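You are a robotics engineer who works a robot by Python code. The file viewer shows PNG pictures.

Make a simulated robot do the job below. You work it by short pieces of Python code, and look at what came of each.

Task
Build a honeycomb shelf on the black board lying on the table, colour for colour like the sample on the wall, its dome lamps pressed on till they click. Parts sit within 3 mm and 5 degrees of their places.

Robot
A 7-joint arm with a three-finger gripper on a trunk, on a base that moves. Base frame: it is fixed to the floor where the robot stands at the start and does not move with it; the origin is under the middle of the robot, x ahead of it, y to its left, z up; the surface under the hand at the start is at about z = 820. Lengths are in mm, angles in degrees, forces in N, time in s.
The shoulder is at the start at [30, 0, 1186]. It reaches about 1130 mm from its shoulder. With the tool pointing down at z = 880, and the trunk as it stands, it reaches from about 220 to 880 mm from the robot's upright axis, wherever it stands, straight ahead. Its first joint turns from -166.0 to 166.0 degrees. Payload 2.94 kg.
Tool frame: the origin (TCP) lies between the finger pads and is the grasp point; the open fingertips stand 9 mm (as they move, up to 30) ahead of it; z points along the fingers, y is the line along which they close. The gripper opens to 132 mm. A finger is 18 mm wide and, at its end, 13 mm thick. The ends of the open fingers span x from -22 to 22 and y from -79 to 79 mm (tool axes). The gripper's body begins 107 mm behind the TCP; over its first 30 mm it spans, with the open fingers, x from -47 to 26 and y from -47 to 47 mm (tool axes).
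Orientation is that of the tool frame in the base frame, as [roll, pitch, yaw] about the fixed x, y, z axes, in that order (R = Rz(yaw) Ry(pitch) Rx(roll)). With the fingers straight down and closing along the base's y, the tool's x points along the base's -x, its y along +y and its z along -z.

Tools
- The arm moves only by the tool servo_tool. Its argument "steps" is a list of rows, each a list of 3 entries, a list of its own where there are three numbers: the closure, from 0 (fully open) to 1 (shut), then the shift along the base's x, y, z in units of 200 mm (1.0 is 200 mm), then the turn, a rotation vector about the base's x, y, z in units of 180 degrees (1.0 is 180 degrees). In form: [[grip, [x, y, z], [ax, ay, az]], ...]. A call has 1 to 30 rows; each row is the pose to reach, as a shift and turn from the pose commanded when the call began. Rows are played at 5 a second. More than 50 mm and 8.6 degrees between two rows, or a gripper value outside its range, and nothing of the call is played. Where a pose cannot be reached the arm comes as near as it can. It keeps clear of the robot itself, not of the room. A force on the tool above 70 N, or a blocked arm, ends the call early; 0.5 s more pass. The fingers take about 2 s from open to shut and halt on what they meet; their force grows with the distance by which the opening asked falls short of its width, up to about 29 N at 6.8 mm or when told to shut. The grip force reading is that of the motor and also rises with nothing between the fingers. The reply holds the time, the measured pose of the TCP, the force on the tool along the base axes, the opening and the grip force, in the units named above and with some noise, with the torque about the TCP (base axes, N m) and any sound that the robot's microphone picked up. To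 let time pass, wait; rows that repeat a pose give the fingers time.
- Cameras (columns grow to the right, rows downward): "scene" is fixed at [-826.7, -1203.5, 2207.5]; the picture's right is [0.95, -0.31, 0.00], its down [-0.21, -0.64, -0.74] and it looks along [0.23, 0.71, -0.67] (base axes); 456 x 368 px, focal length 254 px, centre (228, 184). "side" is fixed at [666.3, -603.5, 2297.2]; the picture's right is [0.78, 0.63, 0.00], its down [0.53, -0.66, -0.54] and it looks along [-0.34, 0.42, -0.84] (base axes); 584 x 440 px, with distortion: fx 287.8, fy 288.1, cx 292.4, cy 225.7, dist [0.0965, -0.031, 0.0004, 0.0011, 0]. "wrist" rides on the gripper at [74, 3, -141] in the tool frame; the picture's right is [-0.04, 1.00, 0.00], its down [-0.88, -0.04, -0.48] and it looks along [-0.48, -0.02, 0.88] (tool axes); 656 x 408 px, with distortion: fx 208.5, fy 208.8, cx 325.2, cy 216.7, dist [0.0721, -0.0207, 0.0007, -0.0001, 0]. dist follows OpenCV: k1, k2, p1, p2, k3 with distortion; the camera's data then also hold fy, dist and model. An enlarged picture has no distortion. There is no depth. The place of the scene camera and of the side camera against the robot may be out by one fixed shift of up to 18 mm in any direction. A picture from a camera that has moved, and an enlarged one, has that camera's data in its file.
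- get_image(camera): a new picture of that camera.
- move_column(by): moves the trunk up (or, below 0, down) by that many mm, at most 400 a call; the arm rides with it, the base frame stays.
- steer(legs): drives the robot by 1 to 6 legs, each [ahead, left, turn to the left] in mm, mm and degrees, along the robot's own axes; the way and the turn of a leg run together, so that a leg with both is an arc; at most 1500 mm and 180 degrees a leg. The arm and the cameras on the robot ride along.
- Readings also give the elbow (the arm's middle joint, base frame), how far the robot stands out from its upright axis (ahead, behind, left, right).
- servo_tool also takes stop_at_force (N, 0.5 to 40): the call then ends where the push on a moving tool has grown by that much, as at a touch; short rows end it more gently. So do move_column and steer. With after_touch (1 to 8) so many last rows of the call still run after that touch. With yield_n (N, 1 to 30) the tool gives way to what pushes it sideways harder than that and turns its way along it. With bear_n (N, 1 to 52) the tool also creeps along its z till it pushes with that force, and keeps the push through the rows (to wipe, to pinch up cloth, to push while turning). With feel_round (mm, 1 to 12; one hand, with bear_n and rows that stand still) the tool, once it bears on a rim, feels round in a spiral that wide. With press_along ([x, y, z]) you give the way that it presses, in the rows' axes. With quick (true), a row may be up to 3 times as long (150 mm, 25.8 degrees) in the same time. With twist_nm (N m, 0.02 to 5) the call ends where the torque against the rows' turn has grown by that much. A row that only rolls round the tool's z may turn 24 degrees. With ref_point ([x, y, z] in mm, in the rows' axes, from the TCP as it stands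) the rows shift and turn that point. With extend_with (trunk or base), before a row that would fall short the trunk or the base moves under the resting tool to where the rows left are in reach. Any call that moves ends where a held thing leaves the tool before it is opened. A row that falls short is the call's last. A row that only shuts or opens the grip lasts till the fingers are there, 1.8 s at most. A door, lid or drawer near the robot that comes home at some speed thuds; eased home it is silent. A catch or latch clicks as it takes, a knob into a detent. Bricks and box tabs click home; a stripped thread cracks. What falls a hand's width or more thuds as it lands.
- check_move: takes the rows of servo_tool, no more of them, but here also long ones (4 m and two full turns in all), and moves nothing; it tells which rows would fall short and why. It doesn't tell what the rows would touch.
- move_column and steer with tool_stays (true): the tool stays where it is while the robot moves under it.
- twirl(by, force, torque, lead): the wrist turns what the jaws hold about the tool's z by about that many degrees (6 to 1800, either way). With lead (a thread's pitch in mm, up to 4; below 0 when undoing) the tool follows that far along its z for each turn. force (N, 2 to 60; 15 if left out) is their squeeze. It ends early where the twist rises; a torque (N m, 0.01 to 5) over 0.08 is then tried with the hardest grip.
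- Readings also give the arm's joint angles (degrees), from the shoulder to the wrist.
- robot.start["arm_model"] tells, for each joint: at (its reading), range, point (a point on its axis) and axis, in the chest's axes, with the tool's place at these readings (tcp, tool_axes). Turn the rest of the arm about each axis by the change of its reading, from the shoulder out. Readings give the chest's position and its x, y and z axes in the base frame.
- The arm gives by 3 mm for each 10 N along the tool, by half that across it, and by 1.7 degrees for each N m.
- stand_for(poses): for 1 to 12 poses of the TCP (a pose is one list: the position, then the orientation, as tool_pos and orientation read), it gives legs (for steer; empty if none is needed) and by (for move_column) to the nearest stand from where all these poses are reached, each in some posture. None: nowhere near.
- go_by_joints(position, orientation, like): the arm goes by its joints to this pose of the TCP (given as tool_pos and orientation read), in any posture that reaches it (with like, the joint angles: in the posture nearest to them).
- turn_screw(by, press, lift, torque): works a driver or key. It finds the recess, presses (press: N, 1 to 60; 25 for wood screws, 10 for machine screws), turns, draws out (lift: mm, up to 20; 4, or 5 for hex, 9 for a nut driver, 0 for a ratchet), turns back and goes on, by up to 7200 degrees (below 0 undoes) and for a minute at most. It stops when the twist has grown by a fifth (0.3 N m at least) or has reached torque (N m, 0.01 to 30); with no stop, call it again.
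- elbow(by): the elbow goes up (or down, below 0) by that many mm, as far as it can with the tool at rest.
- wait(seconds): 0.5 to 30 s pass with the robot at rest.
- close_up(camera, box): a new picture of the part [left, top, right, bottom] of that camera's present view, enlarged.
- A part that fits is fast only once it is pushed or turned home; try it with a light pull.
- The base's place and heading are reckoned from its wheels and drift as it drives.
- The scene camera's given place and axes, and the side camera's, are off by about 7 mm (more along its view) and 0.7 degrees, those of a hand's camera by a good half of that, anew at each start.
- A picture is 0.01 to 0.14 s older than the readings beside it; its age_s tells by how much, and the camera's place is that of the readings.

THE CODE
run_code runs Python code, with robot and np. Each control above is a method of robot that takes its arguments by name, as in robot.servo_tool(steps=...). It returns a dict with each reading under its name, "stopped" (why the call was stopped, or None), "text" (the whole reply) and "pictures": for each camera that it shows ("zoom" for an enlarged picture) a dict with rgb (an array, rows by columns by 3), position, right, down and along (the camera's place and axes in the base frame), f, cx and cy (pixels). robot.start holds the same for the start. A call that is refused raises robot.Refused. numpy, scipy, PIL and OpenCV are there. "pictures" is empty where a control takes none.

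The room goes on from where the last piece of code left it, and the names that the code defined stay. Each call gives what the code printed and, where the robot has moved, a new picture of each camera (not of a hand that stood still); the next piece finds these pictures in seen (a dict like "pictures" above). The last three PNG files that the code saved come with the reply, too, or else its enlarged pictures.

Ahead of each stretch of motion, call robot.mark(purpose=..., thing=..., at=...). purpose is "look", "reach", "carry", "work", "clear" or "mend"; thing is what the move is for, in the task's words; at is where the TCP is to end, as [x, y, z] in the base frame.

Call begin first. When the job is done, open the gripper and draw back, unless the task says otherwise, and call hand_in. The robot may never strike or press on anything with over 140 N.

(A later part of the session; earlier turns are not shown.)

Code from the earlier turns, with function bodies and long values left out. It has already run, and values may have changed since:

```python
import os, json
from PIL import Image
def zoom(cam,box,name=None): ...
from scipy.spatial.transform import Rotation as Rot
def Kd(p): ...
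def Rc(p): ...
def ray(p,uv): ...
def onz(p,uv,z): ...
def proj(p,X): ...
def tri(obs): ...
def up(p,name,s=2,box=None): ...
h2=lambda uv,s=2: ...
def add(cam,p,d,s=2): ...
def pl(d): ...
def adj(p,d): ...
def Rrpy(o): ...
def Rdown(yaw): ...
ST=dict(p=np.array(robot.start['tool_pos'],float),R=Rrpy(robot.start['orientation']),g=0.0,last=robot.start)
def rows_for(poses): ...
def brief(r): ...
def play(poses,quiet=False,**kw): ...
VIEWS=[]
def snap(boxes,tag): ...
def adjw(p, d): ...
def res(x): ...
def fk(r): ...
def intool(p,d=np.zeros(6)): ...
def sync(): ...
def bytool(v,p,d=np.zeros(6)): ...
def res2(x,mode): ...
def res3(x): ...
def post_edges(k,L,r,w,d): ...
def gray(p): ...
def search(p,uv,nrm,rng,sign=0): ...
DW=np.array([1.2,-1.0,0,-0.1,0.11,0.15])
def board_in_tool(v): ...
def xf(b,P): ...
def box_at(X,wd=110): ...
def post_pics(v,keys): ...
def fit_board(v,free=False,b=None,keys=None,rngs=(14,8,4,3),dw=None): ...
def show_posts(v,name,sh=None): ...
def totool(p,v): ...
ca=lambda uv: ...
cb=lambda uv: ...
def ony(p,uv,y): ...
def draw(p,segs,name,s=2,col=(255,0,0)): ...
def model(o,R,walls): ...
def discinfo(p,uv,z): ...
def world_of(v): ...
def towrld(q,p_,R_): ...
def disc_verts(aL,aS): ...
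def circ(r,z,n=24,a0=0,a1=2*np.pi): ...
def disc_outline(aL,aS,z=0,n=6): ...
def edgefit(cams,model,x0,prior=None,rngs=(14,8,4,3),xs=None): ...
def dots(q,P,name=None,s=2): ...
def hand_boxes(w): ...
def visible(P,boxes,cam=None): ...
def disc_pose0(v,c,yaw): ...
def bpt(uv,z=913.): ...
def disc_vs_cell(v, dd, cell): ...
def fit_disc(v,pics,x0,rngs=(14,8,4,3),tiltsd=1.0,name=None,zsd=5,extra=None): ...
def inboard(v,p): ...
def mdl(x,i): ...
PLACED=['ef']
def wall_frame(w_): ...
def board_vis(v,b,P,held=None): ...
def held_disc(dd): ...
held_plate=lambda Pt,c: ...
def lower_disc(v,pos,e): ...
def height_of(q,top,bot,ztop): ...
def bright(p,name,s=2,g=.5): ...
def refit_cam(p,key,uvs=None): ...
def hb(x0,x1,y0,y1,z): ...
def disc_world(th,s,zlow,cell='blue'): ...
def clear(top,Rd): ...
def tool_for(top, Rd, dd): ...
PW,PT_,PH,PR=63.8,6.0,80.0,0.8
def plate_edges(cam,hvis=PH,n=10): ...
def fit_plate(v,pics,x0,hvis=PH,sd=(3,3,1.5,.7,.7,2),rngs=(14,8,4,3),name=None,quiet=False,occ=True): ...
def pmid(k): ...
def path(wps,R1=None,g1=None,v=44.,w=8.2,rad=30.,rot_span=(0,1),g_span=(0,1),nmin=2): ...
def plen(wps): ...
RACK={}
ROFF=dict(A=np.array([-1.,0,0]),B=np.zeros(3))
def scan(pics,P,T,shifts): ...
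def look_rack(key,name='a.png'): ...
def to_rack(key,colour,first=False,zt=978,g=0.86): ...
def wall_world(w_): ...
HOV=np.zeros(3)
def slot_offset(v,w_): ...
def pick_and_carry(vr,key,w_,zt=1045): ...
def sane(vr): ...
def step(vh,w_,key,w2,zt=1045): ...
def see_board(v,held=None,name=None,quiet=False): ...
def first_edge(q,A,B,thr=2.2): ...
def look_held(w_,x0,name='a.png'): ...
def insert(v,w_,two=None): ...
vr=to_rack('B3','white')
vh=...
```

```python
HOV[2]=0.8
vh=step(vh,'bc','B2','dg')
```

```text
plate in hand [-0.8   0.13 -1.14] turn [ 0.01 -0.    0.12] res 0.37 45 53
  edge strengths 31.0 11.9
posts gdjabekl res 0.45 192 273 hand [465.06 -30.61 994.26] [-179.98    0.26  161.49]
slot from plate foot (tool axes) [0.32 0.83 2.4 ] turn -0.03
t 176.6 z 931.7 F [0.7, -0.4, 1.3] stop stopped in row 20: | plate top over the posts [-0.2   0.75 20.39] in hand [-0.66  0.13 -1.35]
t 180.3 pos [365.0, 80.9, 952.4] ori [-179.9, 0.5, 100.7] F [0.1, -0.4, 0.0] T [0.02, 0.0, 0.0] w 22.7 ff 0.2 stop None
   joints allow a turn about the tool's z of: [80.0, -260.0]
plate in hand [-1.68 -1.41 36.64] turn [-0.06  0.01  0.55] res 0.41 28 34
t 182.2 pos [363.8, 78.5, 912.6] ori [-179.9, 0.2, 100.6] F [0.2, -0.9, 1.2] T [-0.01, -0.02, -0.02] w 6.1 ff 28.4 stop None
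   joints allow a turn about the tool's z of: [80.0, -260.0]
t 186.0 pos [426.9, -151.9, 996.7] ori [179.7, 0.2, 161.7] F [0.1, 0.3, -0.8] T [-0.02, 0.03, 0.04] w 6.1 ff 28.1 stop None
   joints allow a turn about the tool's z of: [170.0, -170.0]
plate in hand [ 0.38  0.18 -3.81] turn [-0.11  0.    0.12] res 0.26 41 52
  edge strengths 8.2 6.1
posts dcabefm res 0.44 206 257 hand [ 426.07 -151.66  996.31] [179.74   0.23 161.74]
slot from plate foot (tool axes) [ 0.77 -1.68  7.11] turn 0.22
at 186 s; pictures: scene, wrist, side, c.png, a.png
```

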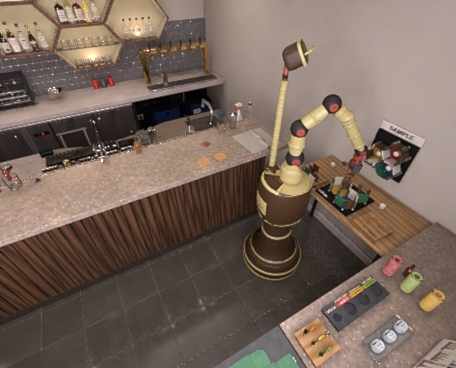

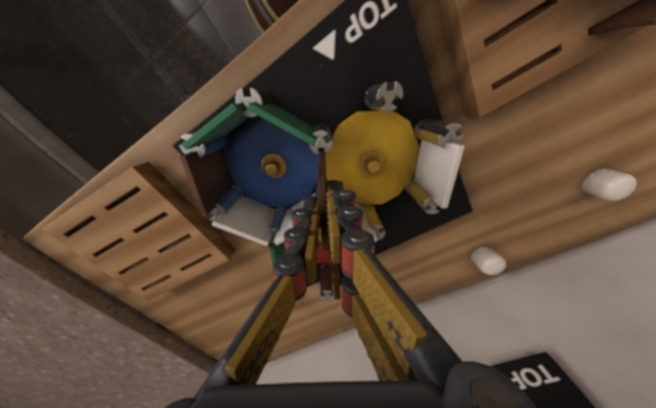

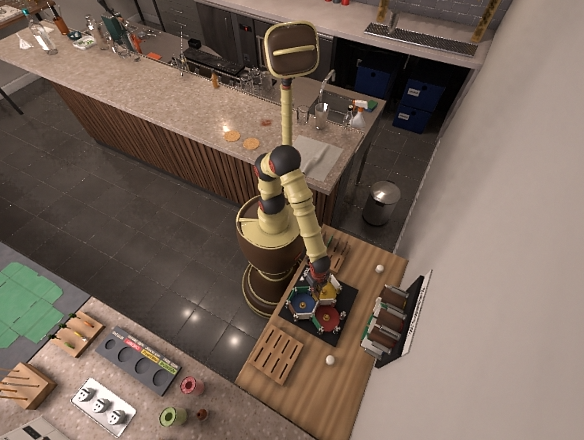

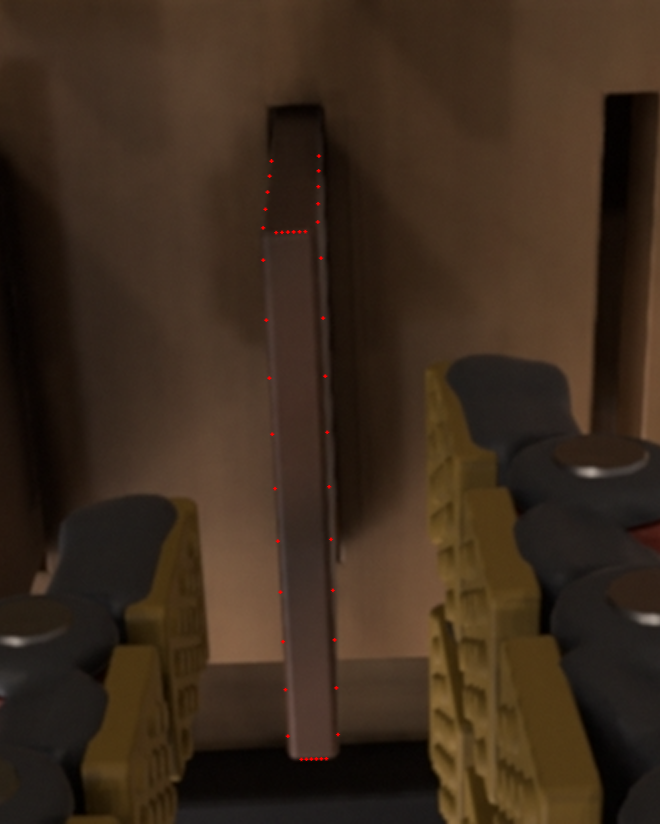

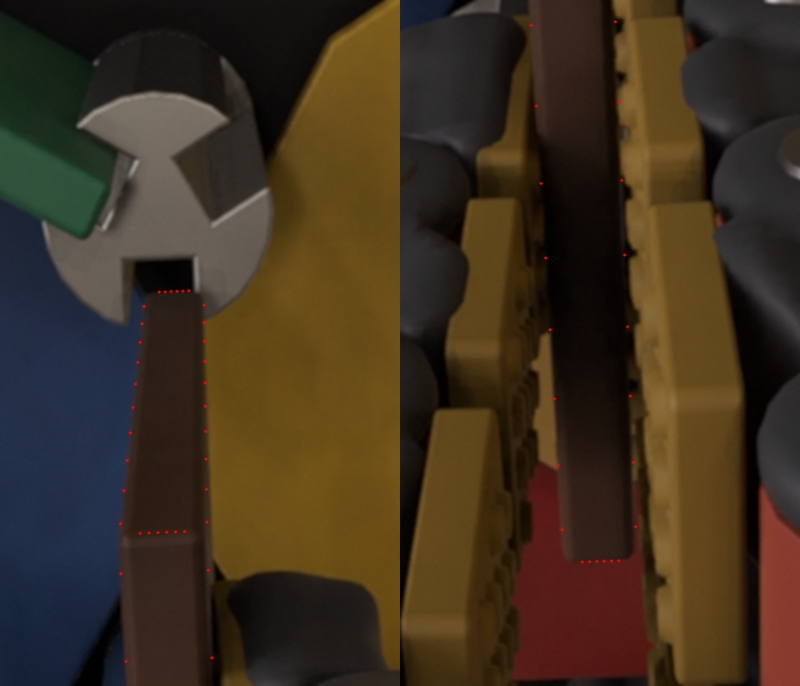

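```python
vh=step(vh,'dg','B1','ab',zt=1040)
```

```text
plate in hand [ 0.38  0.18 -3.78] turn [-0.08 -0.    0.12] res 0.25 41 52
  edge strengths 8.3 6.0
posts dcabefm res 0.45 193 248 hand [ 424.14 -153.25  991.54] [179.76   0.09 161.23]
slot from plate foot (tool axes) [-0.77  0.54  2.33] turn -0.29
t 191.5 z 929.6 F [-1.1, 0.7, 2.5] stop stopped in row 20: | plate top over the posts [ 0.79  0.06 19.51] in hand [-0.04  0.13 -3.37]
t 196.3 pos [321.2, 70.8, 953.9] ori [180.0, 0.2, 100.5] F [0.7, 0.1, -0.2] T [0.01, -0.02, 0.0] w 23.1 ff 0.1 stop None
   joints allow a turn about the tool's z of: [80.0, -260.0]
plate in hand [ 0.33 -0.7  35.35] turn [-0.    0.    0.82] res 0.39 22 32
t 198.6 pos [320.0, 72.0, 914.5] ori [-179.8, 0.4, 100.6] F [0.0, 0.3, -0.1] T [0.01, -0.02, 0.02] w 6.1 ff 28.1 stop None
   joints allow a turn about the tool's z of: [70.0, -260.0]
t 202.2 pos [403.0, -42.1, 996.1] ori [180.0, 0.3, 41.8] F [-0.6, -0.9, -0.8] T [0.01, -0.02, -0.01] w 6.1 ff 28.8 stop None
   joints allow a turn about the tool's z of: [40.0, -300.0]
plate in hand [-0.26  0.22 -2.27] turn [ 0.2  -0.    0.11] res 0.21 43 48
  edge strengths 9.5 9.8
posts hjcbiml res 0.31 276 303 hand [402.71 -43.46 996.  ] [-179.98    0.16   41.85]
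slot from plate foot (tool axes) [ 1.1  -0.28  5.28] turn 0.35
at 202 s; pictures: scene, wrist, side, c.png, a.png
```

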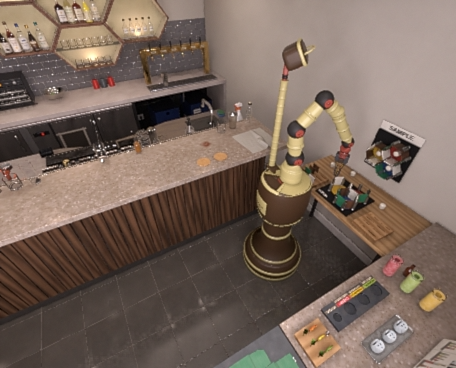

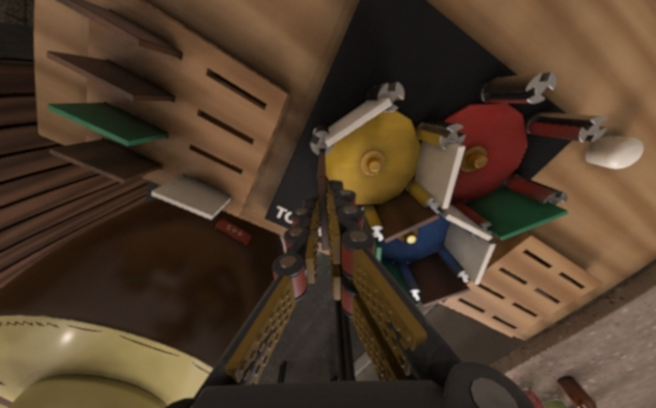

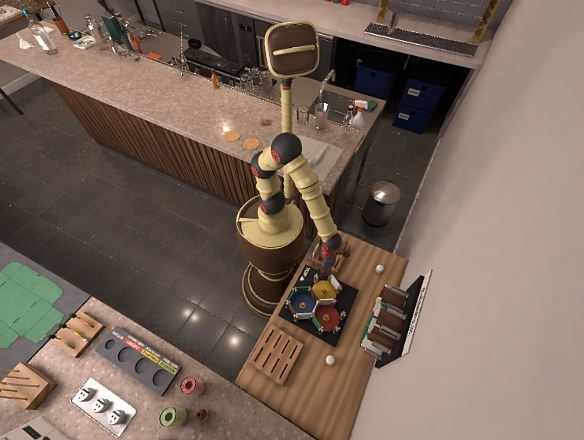

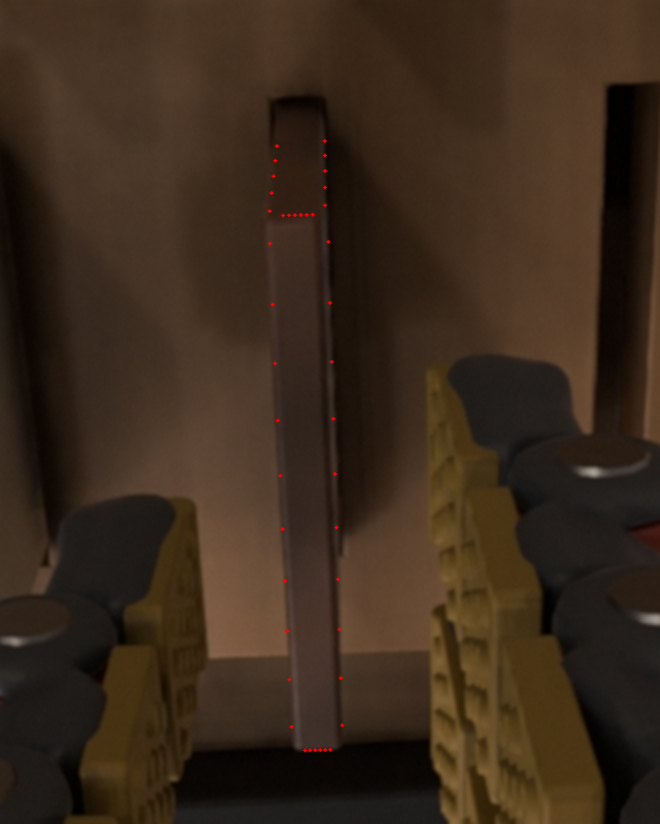

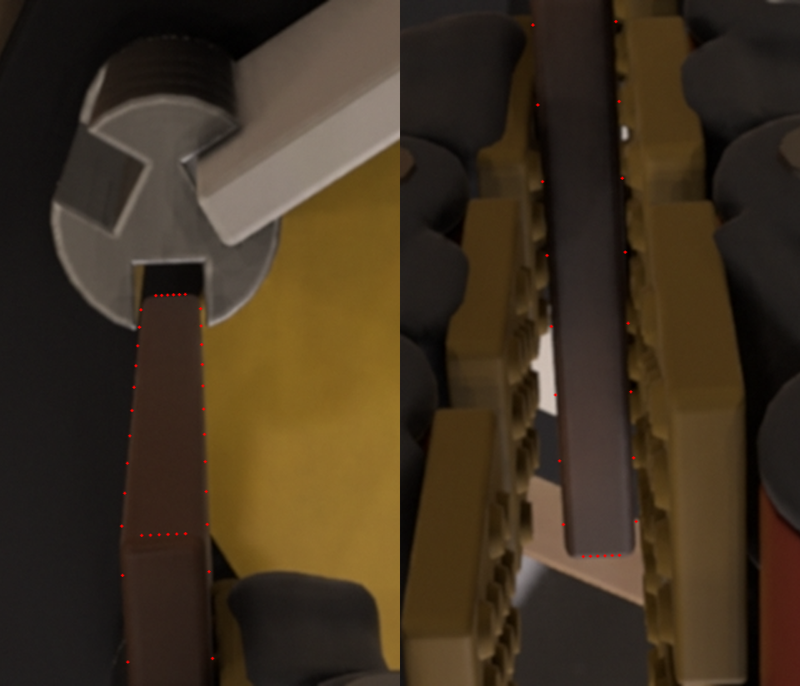

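```python
for k in('B0','B4'):
    c=RACK[k]['p']+ROFF['B']; print(k,c,robot.check_move(steps=rows_for([(c+[0,0,120],Rdown(100.3),.82),(c+[0,0,60],Rdown(100.3),.82),(c-[0,0,3],Rdown(100.3),.82)]))['text'])
RACK.update({k:dict(RACK[k],yaw=100.1) for k in RACK if k[0]=='B'})
u,ok=insert(vh,'ab'); print(ok)
```

```text
B0 [277.37  61.01 918.  ] every row is in reach
B4 [261.14 149.44 918.  ] every row is in reach
plate in hand [-0.44  0.2  -2.09] turn [0.17 0.   0.1 ] res 0.33 40 43
  edge strengths 6.2 9.3
posts hjcbiml res 0.29 265 297 hand [403.39 -42.39 993.39] [-179.94    0.25   41.37]
slot from plate foot (tool axes) [0.17 0.09 2.48] turn -0.13
t 207.6 z 930.9 F [0.7, -0.7, 2.1] stop stopped in row 20: | plate top over the posts [ 0.28 -0.44 20.02] in hand [-0.52  0.17 -2.11]
True
at 208 s; pictures: scene, wrist, side, 567_zoom.png, 568_zoom.png, 569_zoom.png
```

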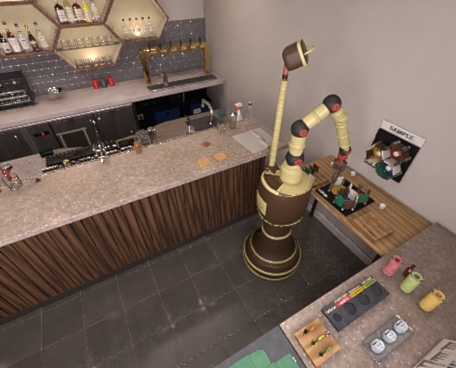

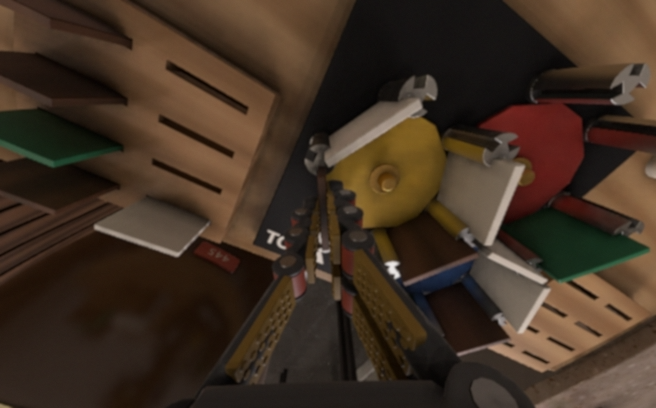

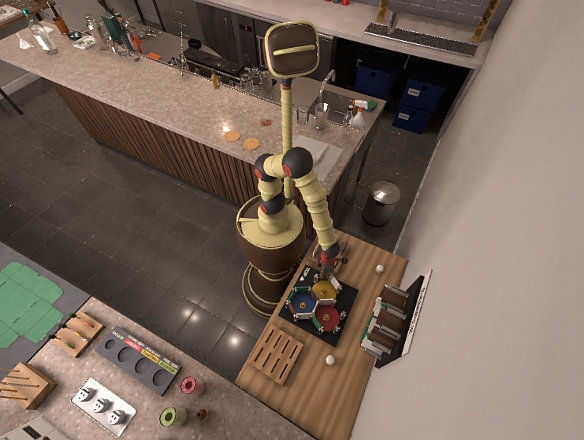

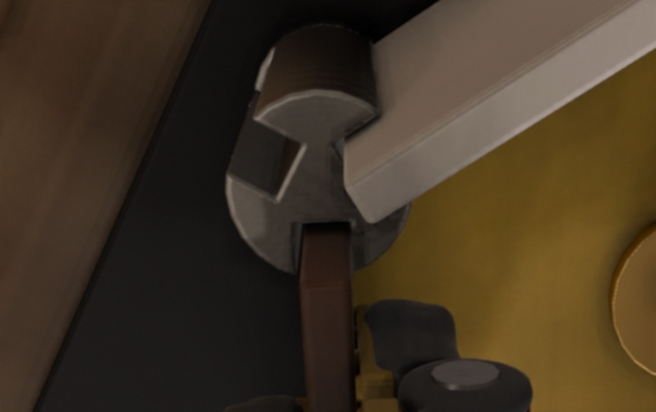

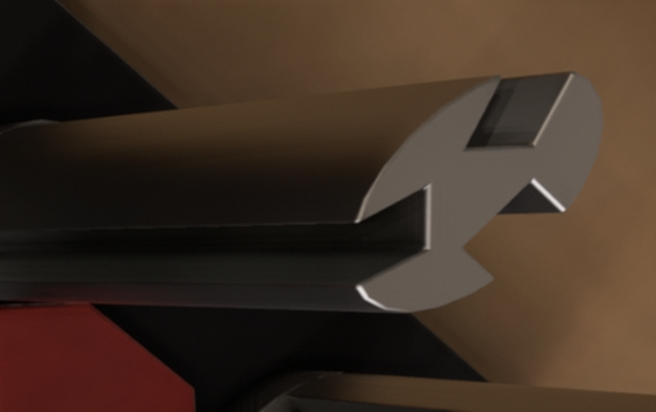

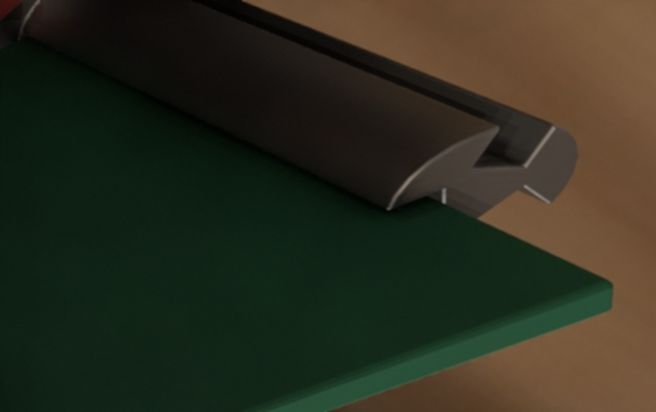

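```python
vr=to_rack('B0','white',zt=972); os.rename('a.png','c.png')
if sane(vr): vh=pick_and_carry(vr,'B0','ad',1040)
```

```text
t 211.0 pos [275.8, 61.5, 951.7] ori [179.9, 0.2, 100.2] F [-0.3, 0.3, 0.3] T [-0.01, 0.01, -0.02] w 24.0 ff 0.0 stop None
   joints allow a turn about the tool's z of: [80.0, -270.0]
plate in hand [ 0.73  0.56 34.25] turn [0.11 0.02 0.06] res 0.19 40 42
t 213.3 pos [277.8, 65.2, 915.6] ori [-180.0, 0.4, 100.2] F [0.1, 0.7, -0.1] T [0.01, 0.03, -0.03] w 6.0 ff 28.6 stop None
   joints allow a turn about the tool's z of: [70.0, -260.0]
t 216.7 pos [379.9, -103.0, 997.0] ori [-179.9, 0.2, 101.7] F [0.1, 0.2, 0.0] T [-0.04, -0.04, -0.01] w 6.0 ff 28.2 stop None
   joints allow a turn about the tool's z of: [110.0, -230.0]
plate in hand [-1.7   0.14 -1.69] turn [0.04 0.   0.11] res 0.44 46 56
  edge strengths 18.0 34.1
posts hcabim res 0.26 232 241 hand [ 380.71 -103.08  995.42] [179.92   0.06 101.76]
slot from plate foot (tool axes) [0.64 1.22 4.11] turn 0.25
at 217 s; pictures: scene, wrist, side, c.png, a.png
```

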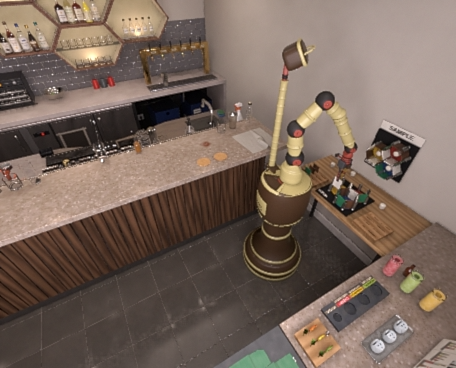

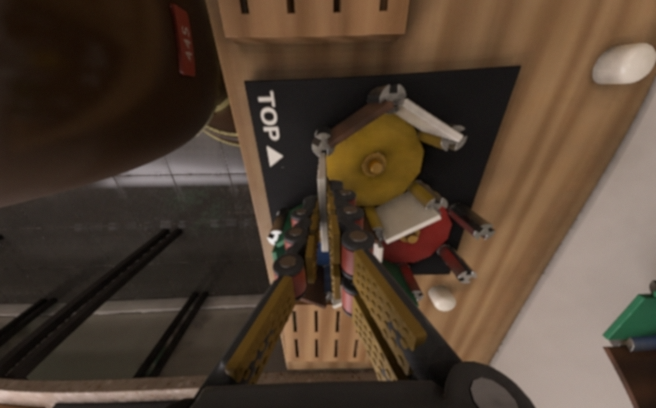

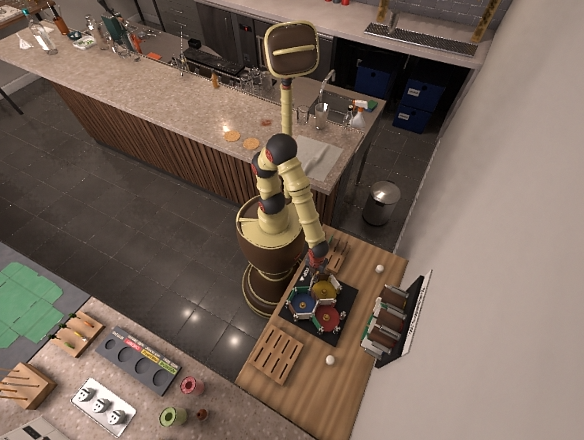

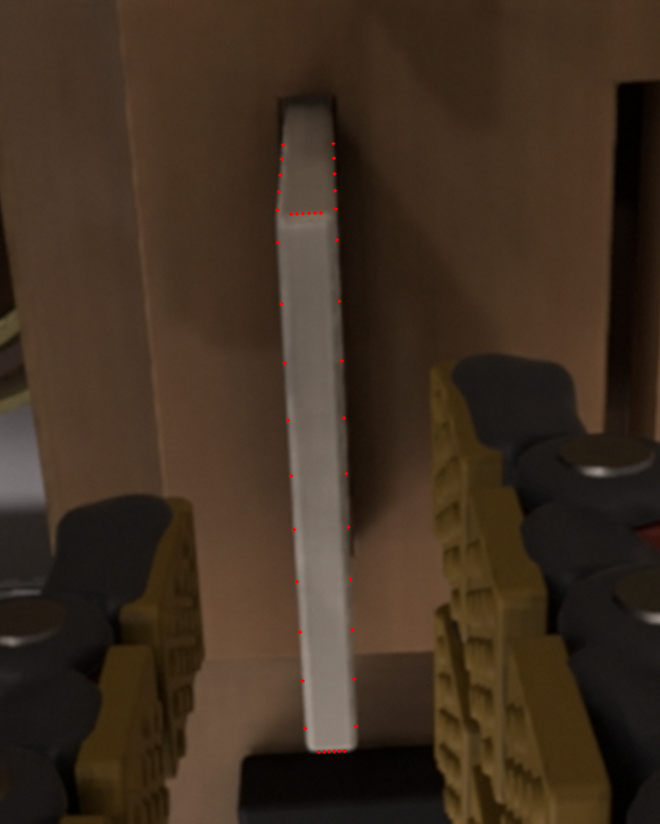

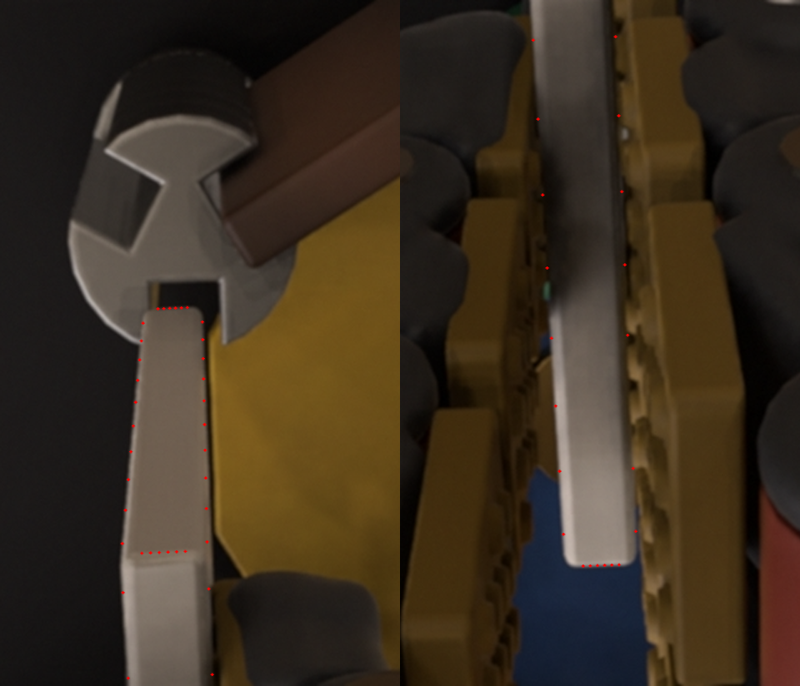

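```python
vh=step(vh,'ad','B7','lm')
```

```text
plate in hand [-1.65  0.14 -1.76] turn [ 0.09 -0.    0.11] res 0.34 43 56
  edge strengths 17.3 35.1
posts hcabim res 0.23 225 238 hand [ 382.5  -102.58  994.53] [179.98   0.1  101.76]
slot from plate foot (tool axes) [ 0.5  -0.5   3.29] turn 0.25
t 221.7 z 930.9 F [0.4, 0.0, 0.4] stop stopped in row 20: | plate top over the posts [ 0.58  0.73 22.63] in hand [-0.96  0.26 -4.05]
at 222 s; pictures: scene, wrist, side, a.png
```

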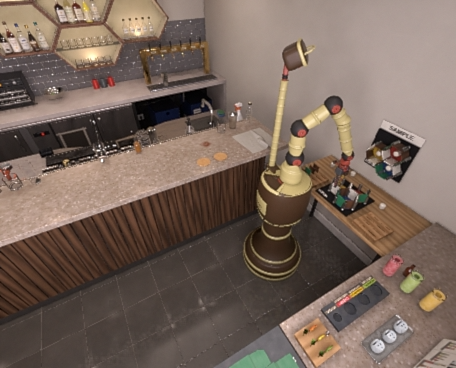

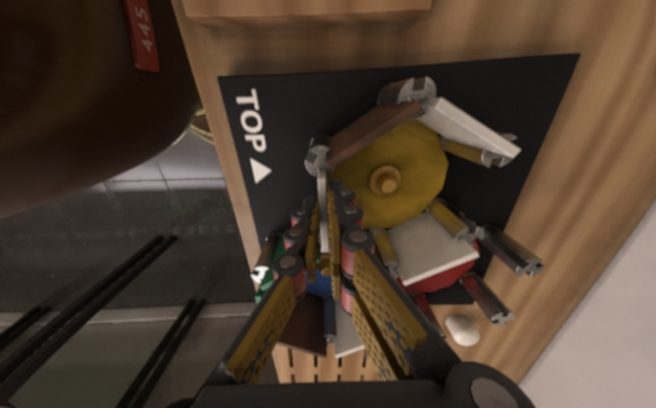

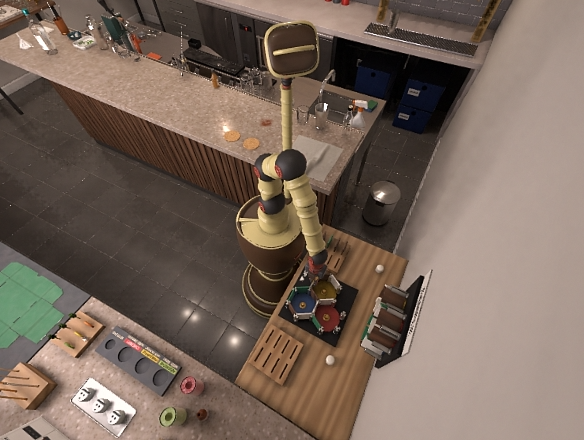

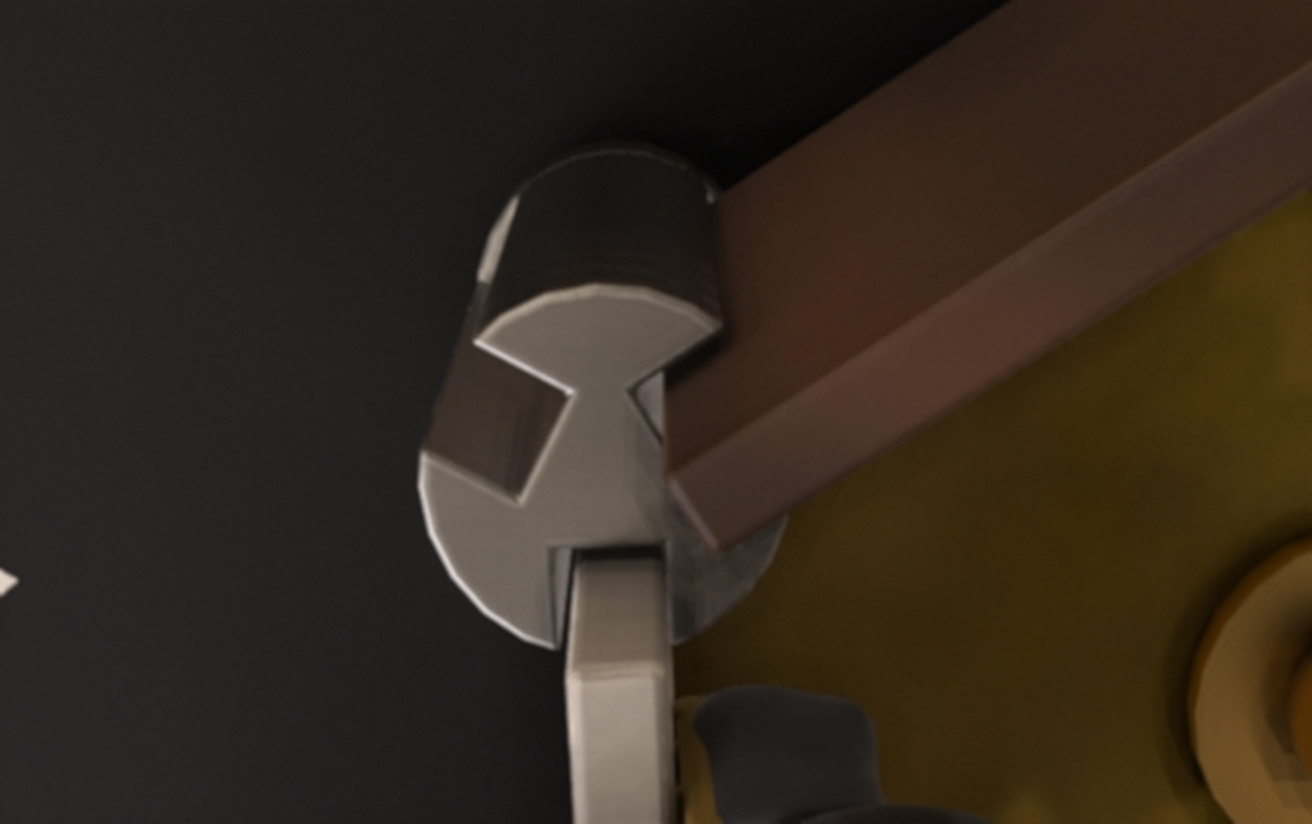

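```python
prev=[v for v in VIEWS if v['tag']=='hoverad'][-1]
Image.fromarray(np.hstack([prev['pics'][2]['rgb'][:,240:420],vh['pics'][2]['rgb'][:,240:420],prev['pics'][1]['rgb'][:,240:420],vh['pics'][1]['rgb'][:,240:420]])).resize((1296,742)).save('a.png')
print(Rot.from_rotvec(vh['b'][3:]).inv().apply(prev['o'][:3]-vh['b'][:3])-wall_frame('ad')[0])
```

```text
[ 0.46  0.04 20.33]
at 222 s; pictures: a.png
```

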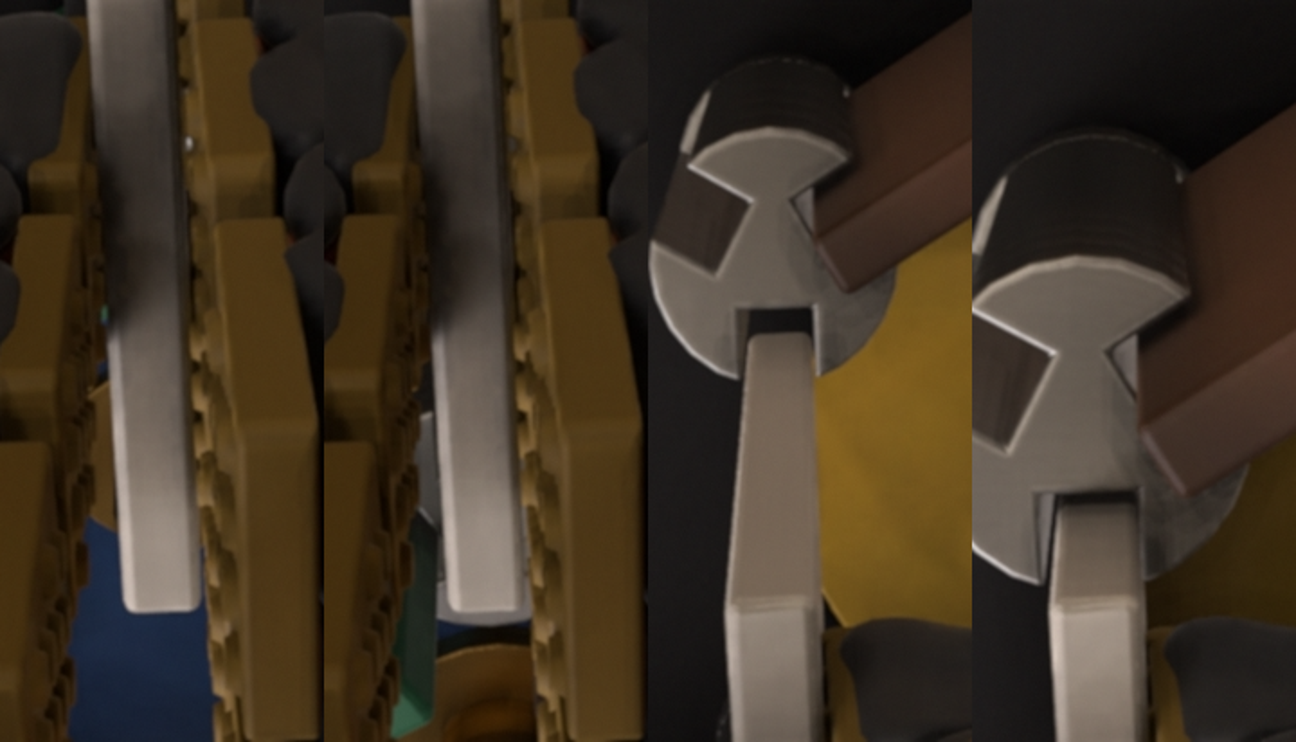

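```python
PLACED.append('ad'); ST['p']=world_of(vh)[0]
def insert(v,w_,two=None):
    ST['p']=world_of(v)[0]; d,dy=v['d'],v['dyaw']
    assert v['fitq'][0]<.9 and np.hypot(*d[:2])<6 and abs(dy)<2.5 and 0.3<d[2]<12
    if (np.hypot(*d[:2])>1.0 or abs(dy)>.7) if two is None else two:
        R1=ST['R']*Rot.from_euler('z',dy*.8,degrees=True); tgt=ST['p']+ST['R'].apply([d[0]*.9,d[1]*.9,max(d[2]-2.2,0)])
        play([((ST['p']*.4+tgt*.6),R1,1.0),(tgt,R1,1.0)],quiet=True)
        v=look_held(w_,v['o'],'b.png'); ST['p']=world_of(v)[0]; d,dy=v['d'],v['dyaw']
        if np.hypot(*d[:2])>1.6 or d[2]<0.2: print('not lined up'); return v,False
        os.remove('b.png')
    R1=ST['R']*Rot.from_euler('z',dy if abs(dy)>.2 else 0,degrees=True); p0=ST['p']+ST['R'].apply([d[0],d[1],0]); p0[2]=ST['p'][2]; g=d[2]
    ds=[g*.3]+([g-1.5] if g>3.2 else [])+[g-.2,g+1.5,g+4,g+8]+list(np.linspace(g+12.5,g+56,10))+[g+58.5,g+60,g+61,g+62,g+63]
    r=play([(p0-[0,0,x],R1,1.0) for x in ds],stop_at_force=5,quiet=True)
    ST['p']=np.r_[p0[:2],r['tool_pos'][2]]; ST['R']=R1
    u=snap([[0,0,656,408],[270,122,380,190],[270,195,380,263]],'in'+w_); qb=intool(u['pics'][2],DW); o=v['o']
    slip=np.linalg.norm(first_edge(qb,o[:3]+[-PW/2+12,0,0],o[:3]+[-PW/2-9,0,0])[0]-first_edge(intool(v['pics'][2],DW),o[:3]+[-PW/2+12,0,0],o[:3]+[-PW/2-9,0,0])[0])/4.3
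    see_board(u,held_plate,quiet=True); top=Rot.from_rotvec(u['b'][3:]).inv().apply(o[:3]-u['b'][:3])-wall_frame(w_)[0]
    print('t',r['time'],'z',r['tool_pos'][2],'F',r['ft_force'],'stop',(r['stopped'] or '')[:18],'| plate top over the posts',top,'slip %.1f'%slip)
    ok=18<top[2]<21.6 and slip<1.5
    if ok: PLACED.append(w_); ST['p']=world_of(u)[0]
    return u,ok
vr=to_rack('B7','brown',zt=975); os.rename('a.png','c.png')
if sane(vr): vh=pick_and_carry(vr,'B7','lm',1045)
```

```text
t 225.8 pos [390.5, 176.3, 952.0] ori [180.0, 0.4, 100.3] F [0.3, 0.2, 0.0] T [0.0, -0.02, 0.01] w 24.0 ff 0.0 stop None
   joints allow a turn about the tool's z of: [60.0, -270.0]
plate in hand [-1.99  0.23 35.14] turn [0.2  0.02 0.26] res 0.21 28 32
t 228.1 pos [390.4, 173.9, 913.1] ori [-179.8, 0.4, 100.2] F [-0.2, -0.3, -0.6] T [0.04, -0.02, 0.0] w 5.9 ff 28.7 stop None
   joints allow a turn about the tool's z of: [60.0, -270.0]
t 233.0 pos [573.5, -234.5, 999.0] ori [180.0, 0.2, 41.6] F [-0.1, -0.4, 0.2] T [-0.02, 0.03, 0.02] w 5.9 ff 28.1 stop None
   joints allow a turn about the tool's z of: [50.0, -280.0]
plate in hand [ 0.63  0.21 -2.59] turn [ 0.06 -0.    0.12] res 0.29 38 43
  edge strengths 6.5 6.9
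posts hdcaeim res 0.52 181 257 hand [ 572.6  -235.05  997.45] [-179.93    0.01   41.6 ]
slot from plate foot (tool axes) [-0.74  1.59  7.04] turn 0.07
at 233 s; pictures: scene, wrist, side, c.png, a.png
```

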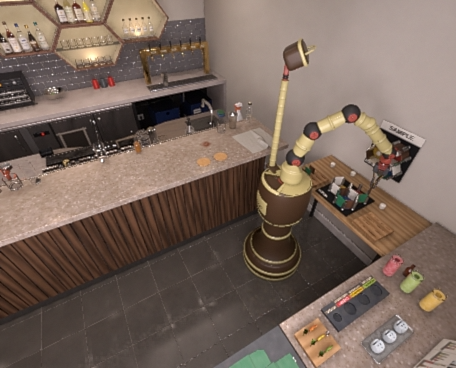

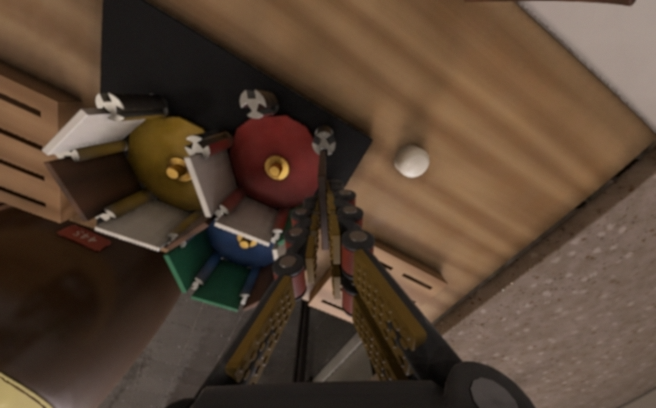

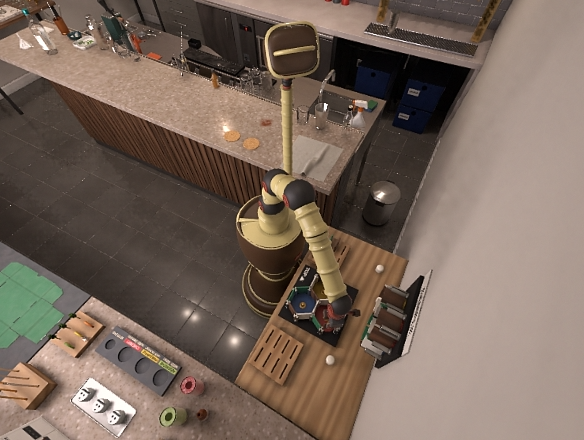

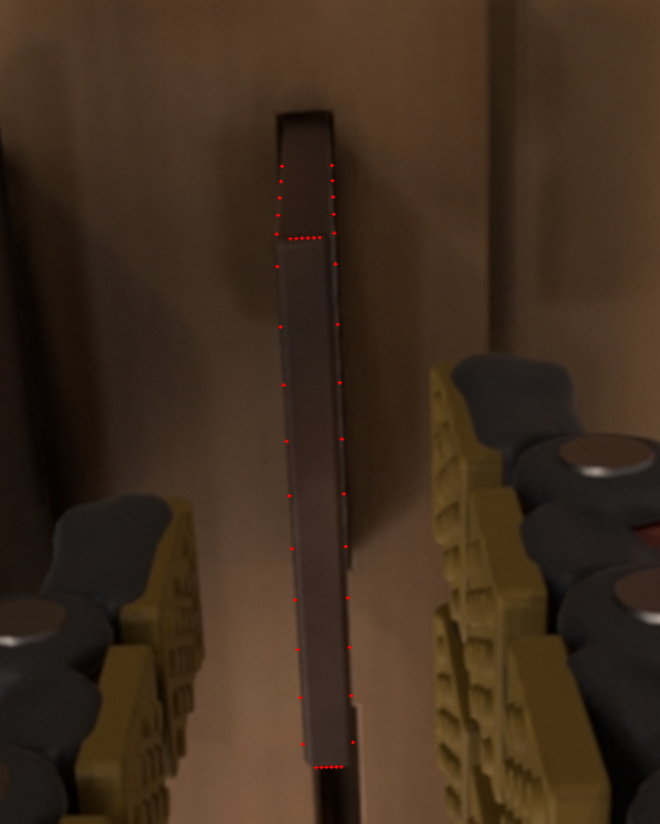

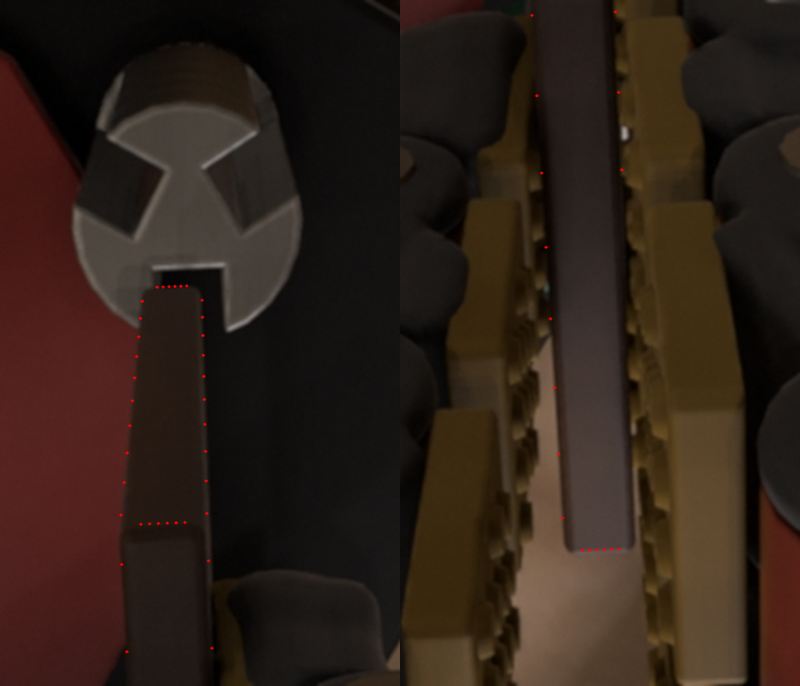

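```python
vh=step(vh,'lm','B6','im')
```

```text
plate in hand [ 0.68  0.21 -2.65] turn [-0.   -0.    0.12] res 0.44 37 42
  edge strengths 7.4 6.5
posts hdcaeim res 0.52 183 256 hand [ 572.72 -237.6   993.15] [-179.91    0.02   41.61]
slot from plate foot (tool axes) [ 0.81 -0.44  2.8 ] turn 0.09
t 238.1 z 930.8 F [-0.2, -1.3, 0.3] stop stopped in row 20: | plate top over the posts [ 0.6   0.63 19.67] slip 0.6
t 243.5 pos [347.0, 166.0, 952.7] ori [-179.9, 0.1, 100.3] F [-0.6, 0.7, 0.0] T [0.02, -0.02, -0.01] w 23.6 ff 0.0 stop None
   joints allow a turn about the tool's z of: [60.0, -280.0]
plate in hand [ 1.24  0.01 35.96] turn [0.26 0.04 0.48] res 0.28 28 32
t 245.4 pos [346.9, 166.0, 914.0] ori [-179.9, -0.2, 100.3] F [0.6, 0.2, 0.0] T [0.04, -0.01, -0.02] w 6.0 ff 28.3 stop None
   joints allow a turn about the tool's z of: [60.0, -280.0]
t 250.0 pos [594.0, -176.2, 995.8] ori [-179.8, 0.2, 101.8] F [0.9, 0.2, -1.0] T [0.03, -0.01, 0.02] w 6.0 ff 27.9 stop None
   joints allow a turn about the tool's z of: [110.0, -230.0]
plate in hand [ 0.08  0.18 -2.33] turn [-0.08 -0.    0.12] res 0.54 33 46
  edge strengths 6.1 18.3
posts ghdfki res 0.51 123 157 hand [ 593.09 -176.82  995.09] [-179.77    0.2   101.78]
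slot from plate foot (tool axes) [1.56 1.4  4.4 ] turn 0.26
at 250 s; pictures: scene, wrist, side, c.png, a.png
```

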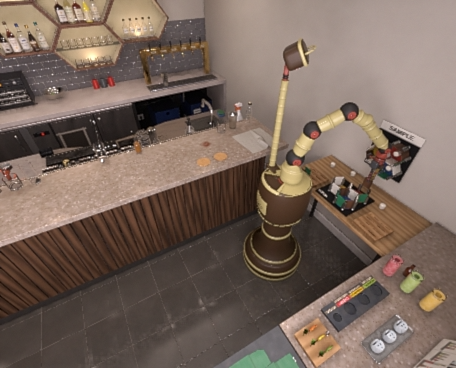

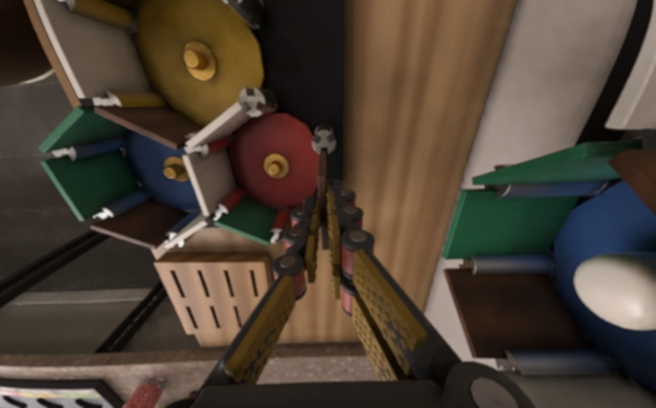

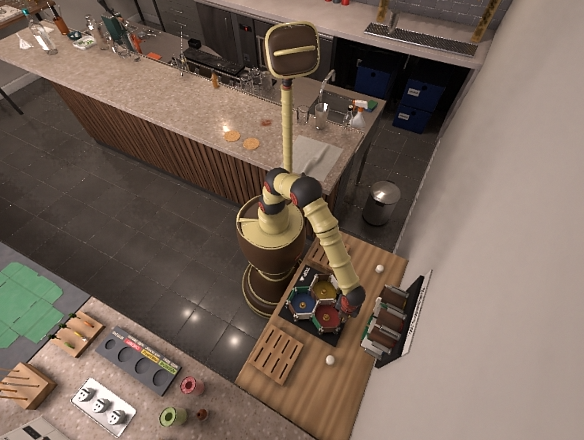

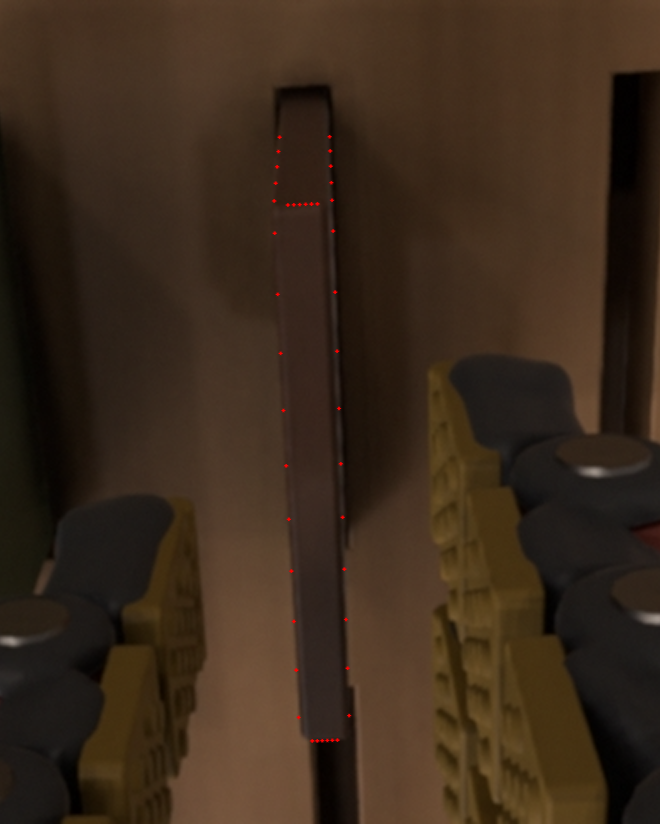

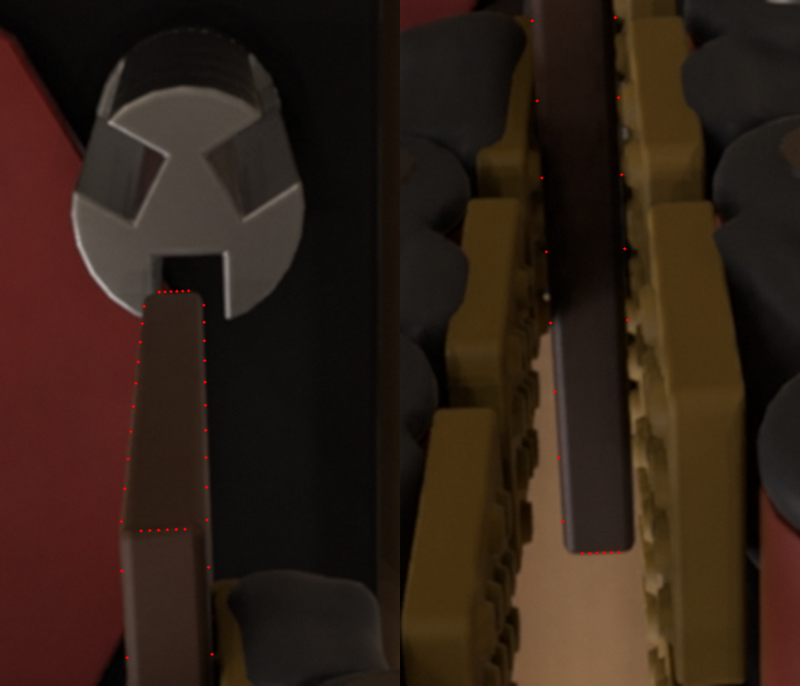

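```python
vS=vh; vS['samp']=zoom('wrist',[440,200,656,380])
vh=step(vh,'im','B5','hi')
```

```text
plate in hand [-0.08  0.17 -2.09] turn [-0.1   0.    0.12] res 0.44 34 43
  edge strengths 8.9 17.8
posts ghdfki res 0.54 108 152 hand [ 594.17 -174.62  992.75] [-179.6     0.08  101.26]
slot from plate foot (tool axes) [-0.38  0.12  1.84] turn -0.27
t 254.9 z 929.5 F [0.0, -0.9, 1.0] stop  | plate top over the posts [ 0.49  0.32 19.9 ] slip 0.0
t 260.1 pos [304.9, 158.8, 951.1] ori [179.9, 0.1, 100.2] F [0.0, 0.1, -0.5] T [-0.04, 0.05, 0.02] w 23.3 ff 0.0 stop None
   joints allow a turn about the tool's z of: [60.0, -280.0]
plate in hand [-0.32 -1.43 33.8 ] turn [0.11 0.   0.02] res 0.16 23 31
t 262.4 pos [304.3, 159.0, 913.8] ori [-179.9, 0.3, 100.2] F [0.3, 0.5, -0.3] T [0.01, 0.01, -0.01] w 6.1 ff 28.5 stop None
   joints allow a turn about the tool's z of: [60.0, -280.0]
t 266.8 pos [554.1, -127.4, 994.9] ori [180.0, 0.1, 161.4] F [0.8, 0.2, 0.0] T [0.03, 0.0, -0.01] w 6.1 ff 28.4 stop None
   joints allow a turn about the tool's z of: [160.0, -170.0]
plate in hand [-0.21  0.12 -2.5 ] turn [-0.07  0.    0.09] res 0.48 34 50
  edge strengths 12.1 19.0
posts ghjck res 0.44 99 126 hand [ 552.37 -127.82  994.81] [-179.95    0.16  161.36]
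slot from plate foot (tool axes) [1.6  0.52 4.31] turn -0.14
at 267 s; pictures: scene, wrist, side, c.png, a.png
```

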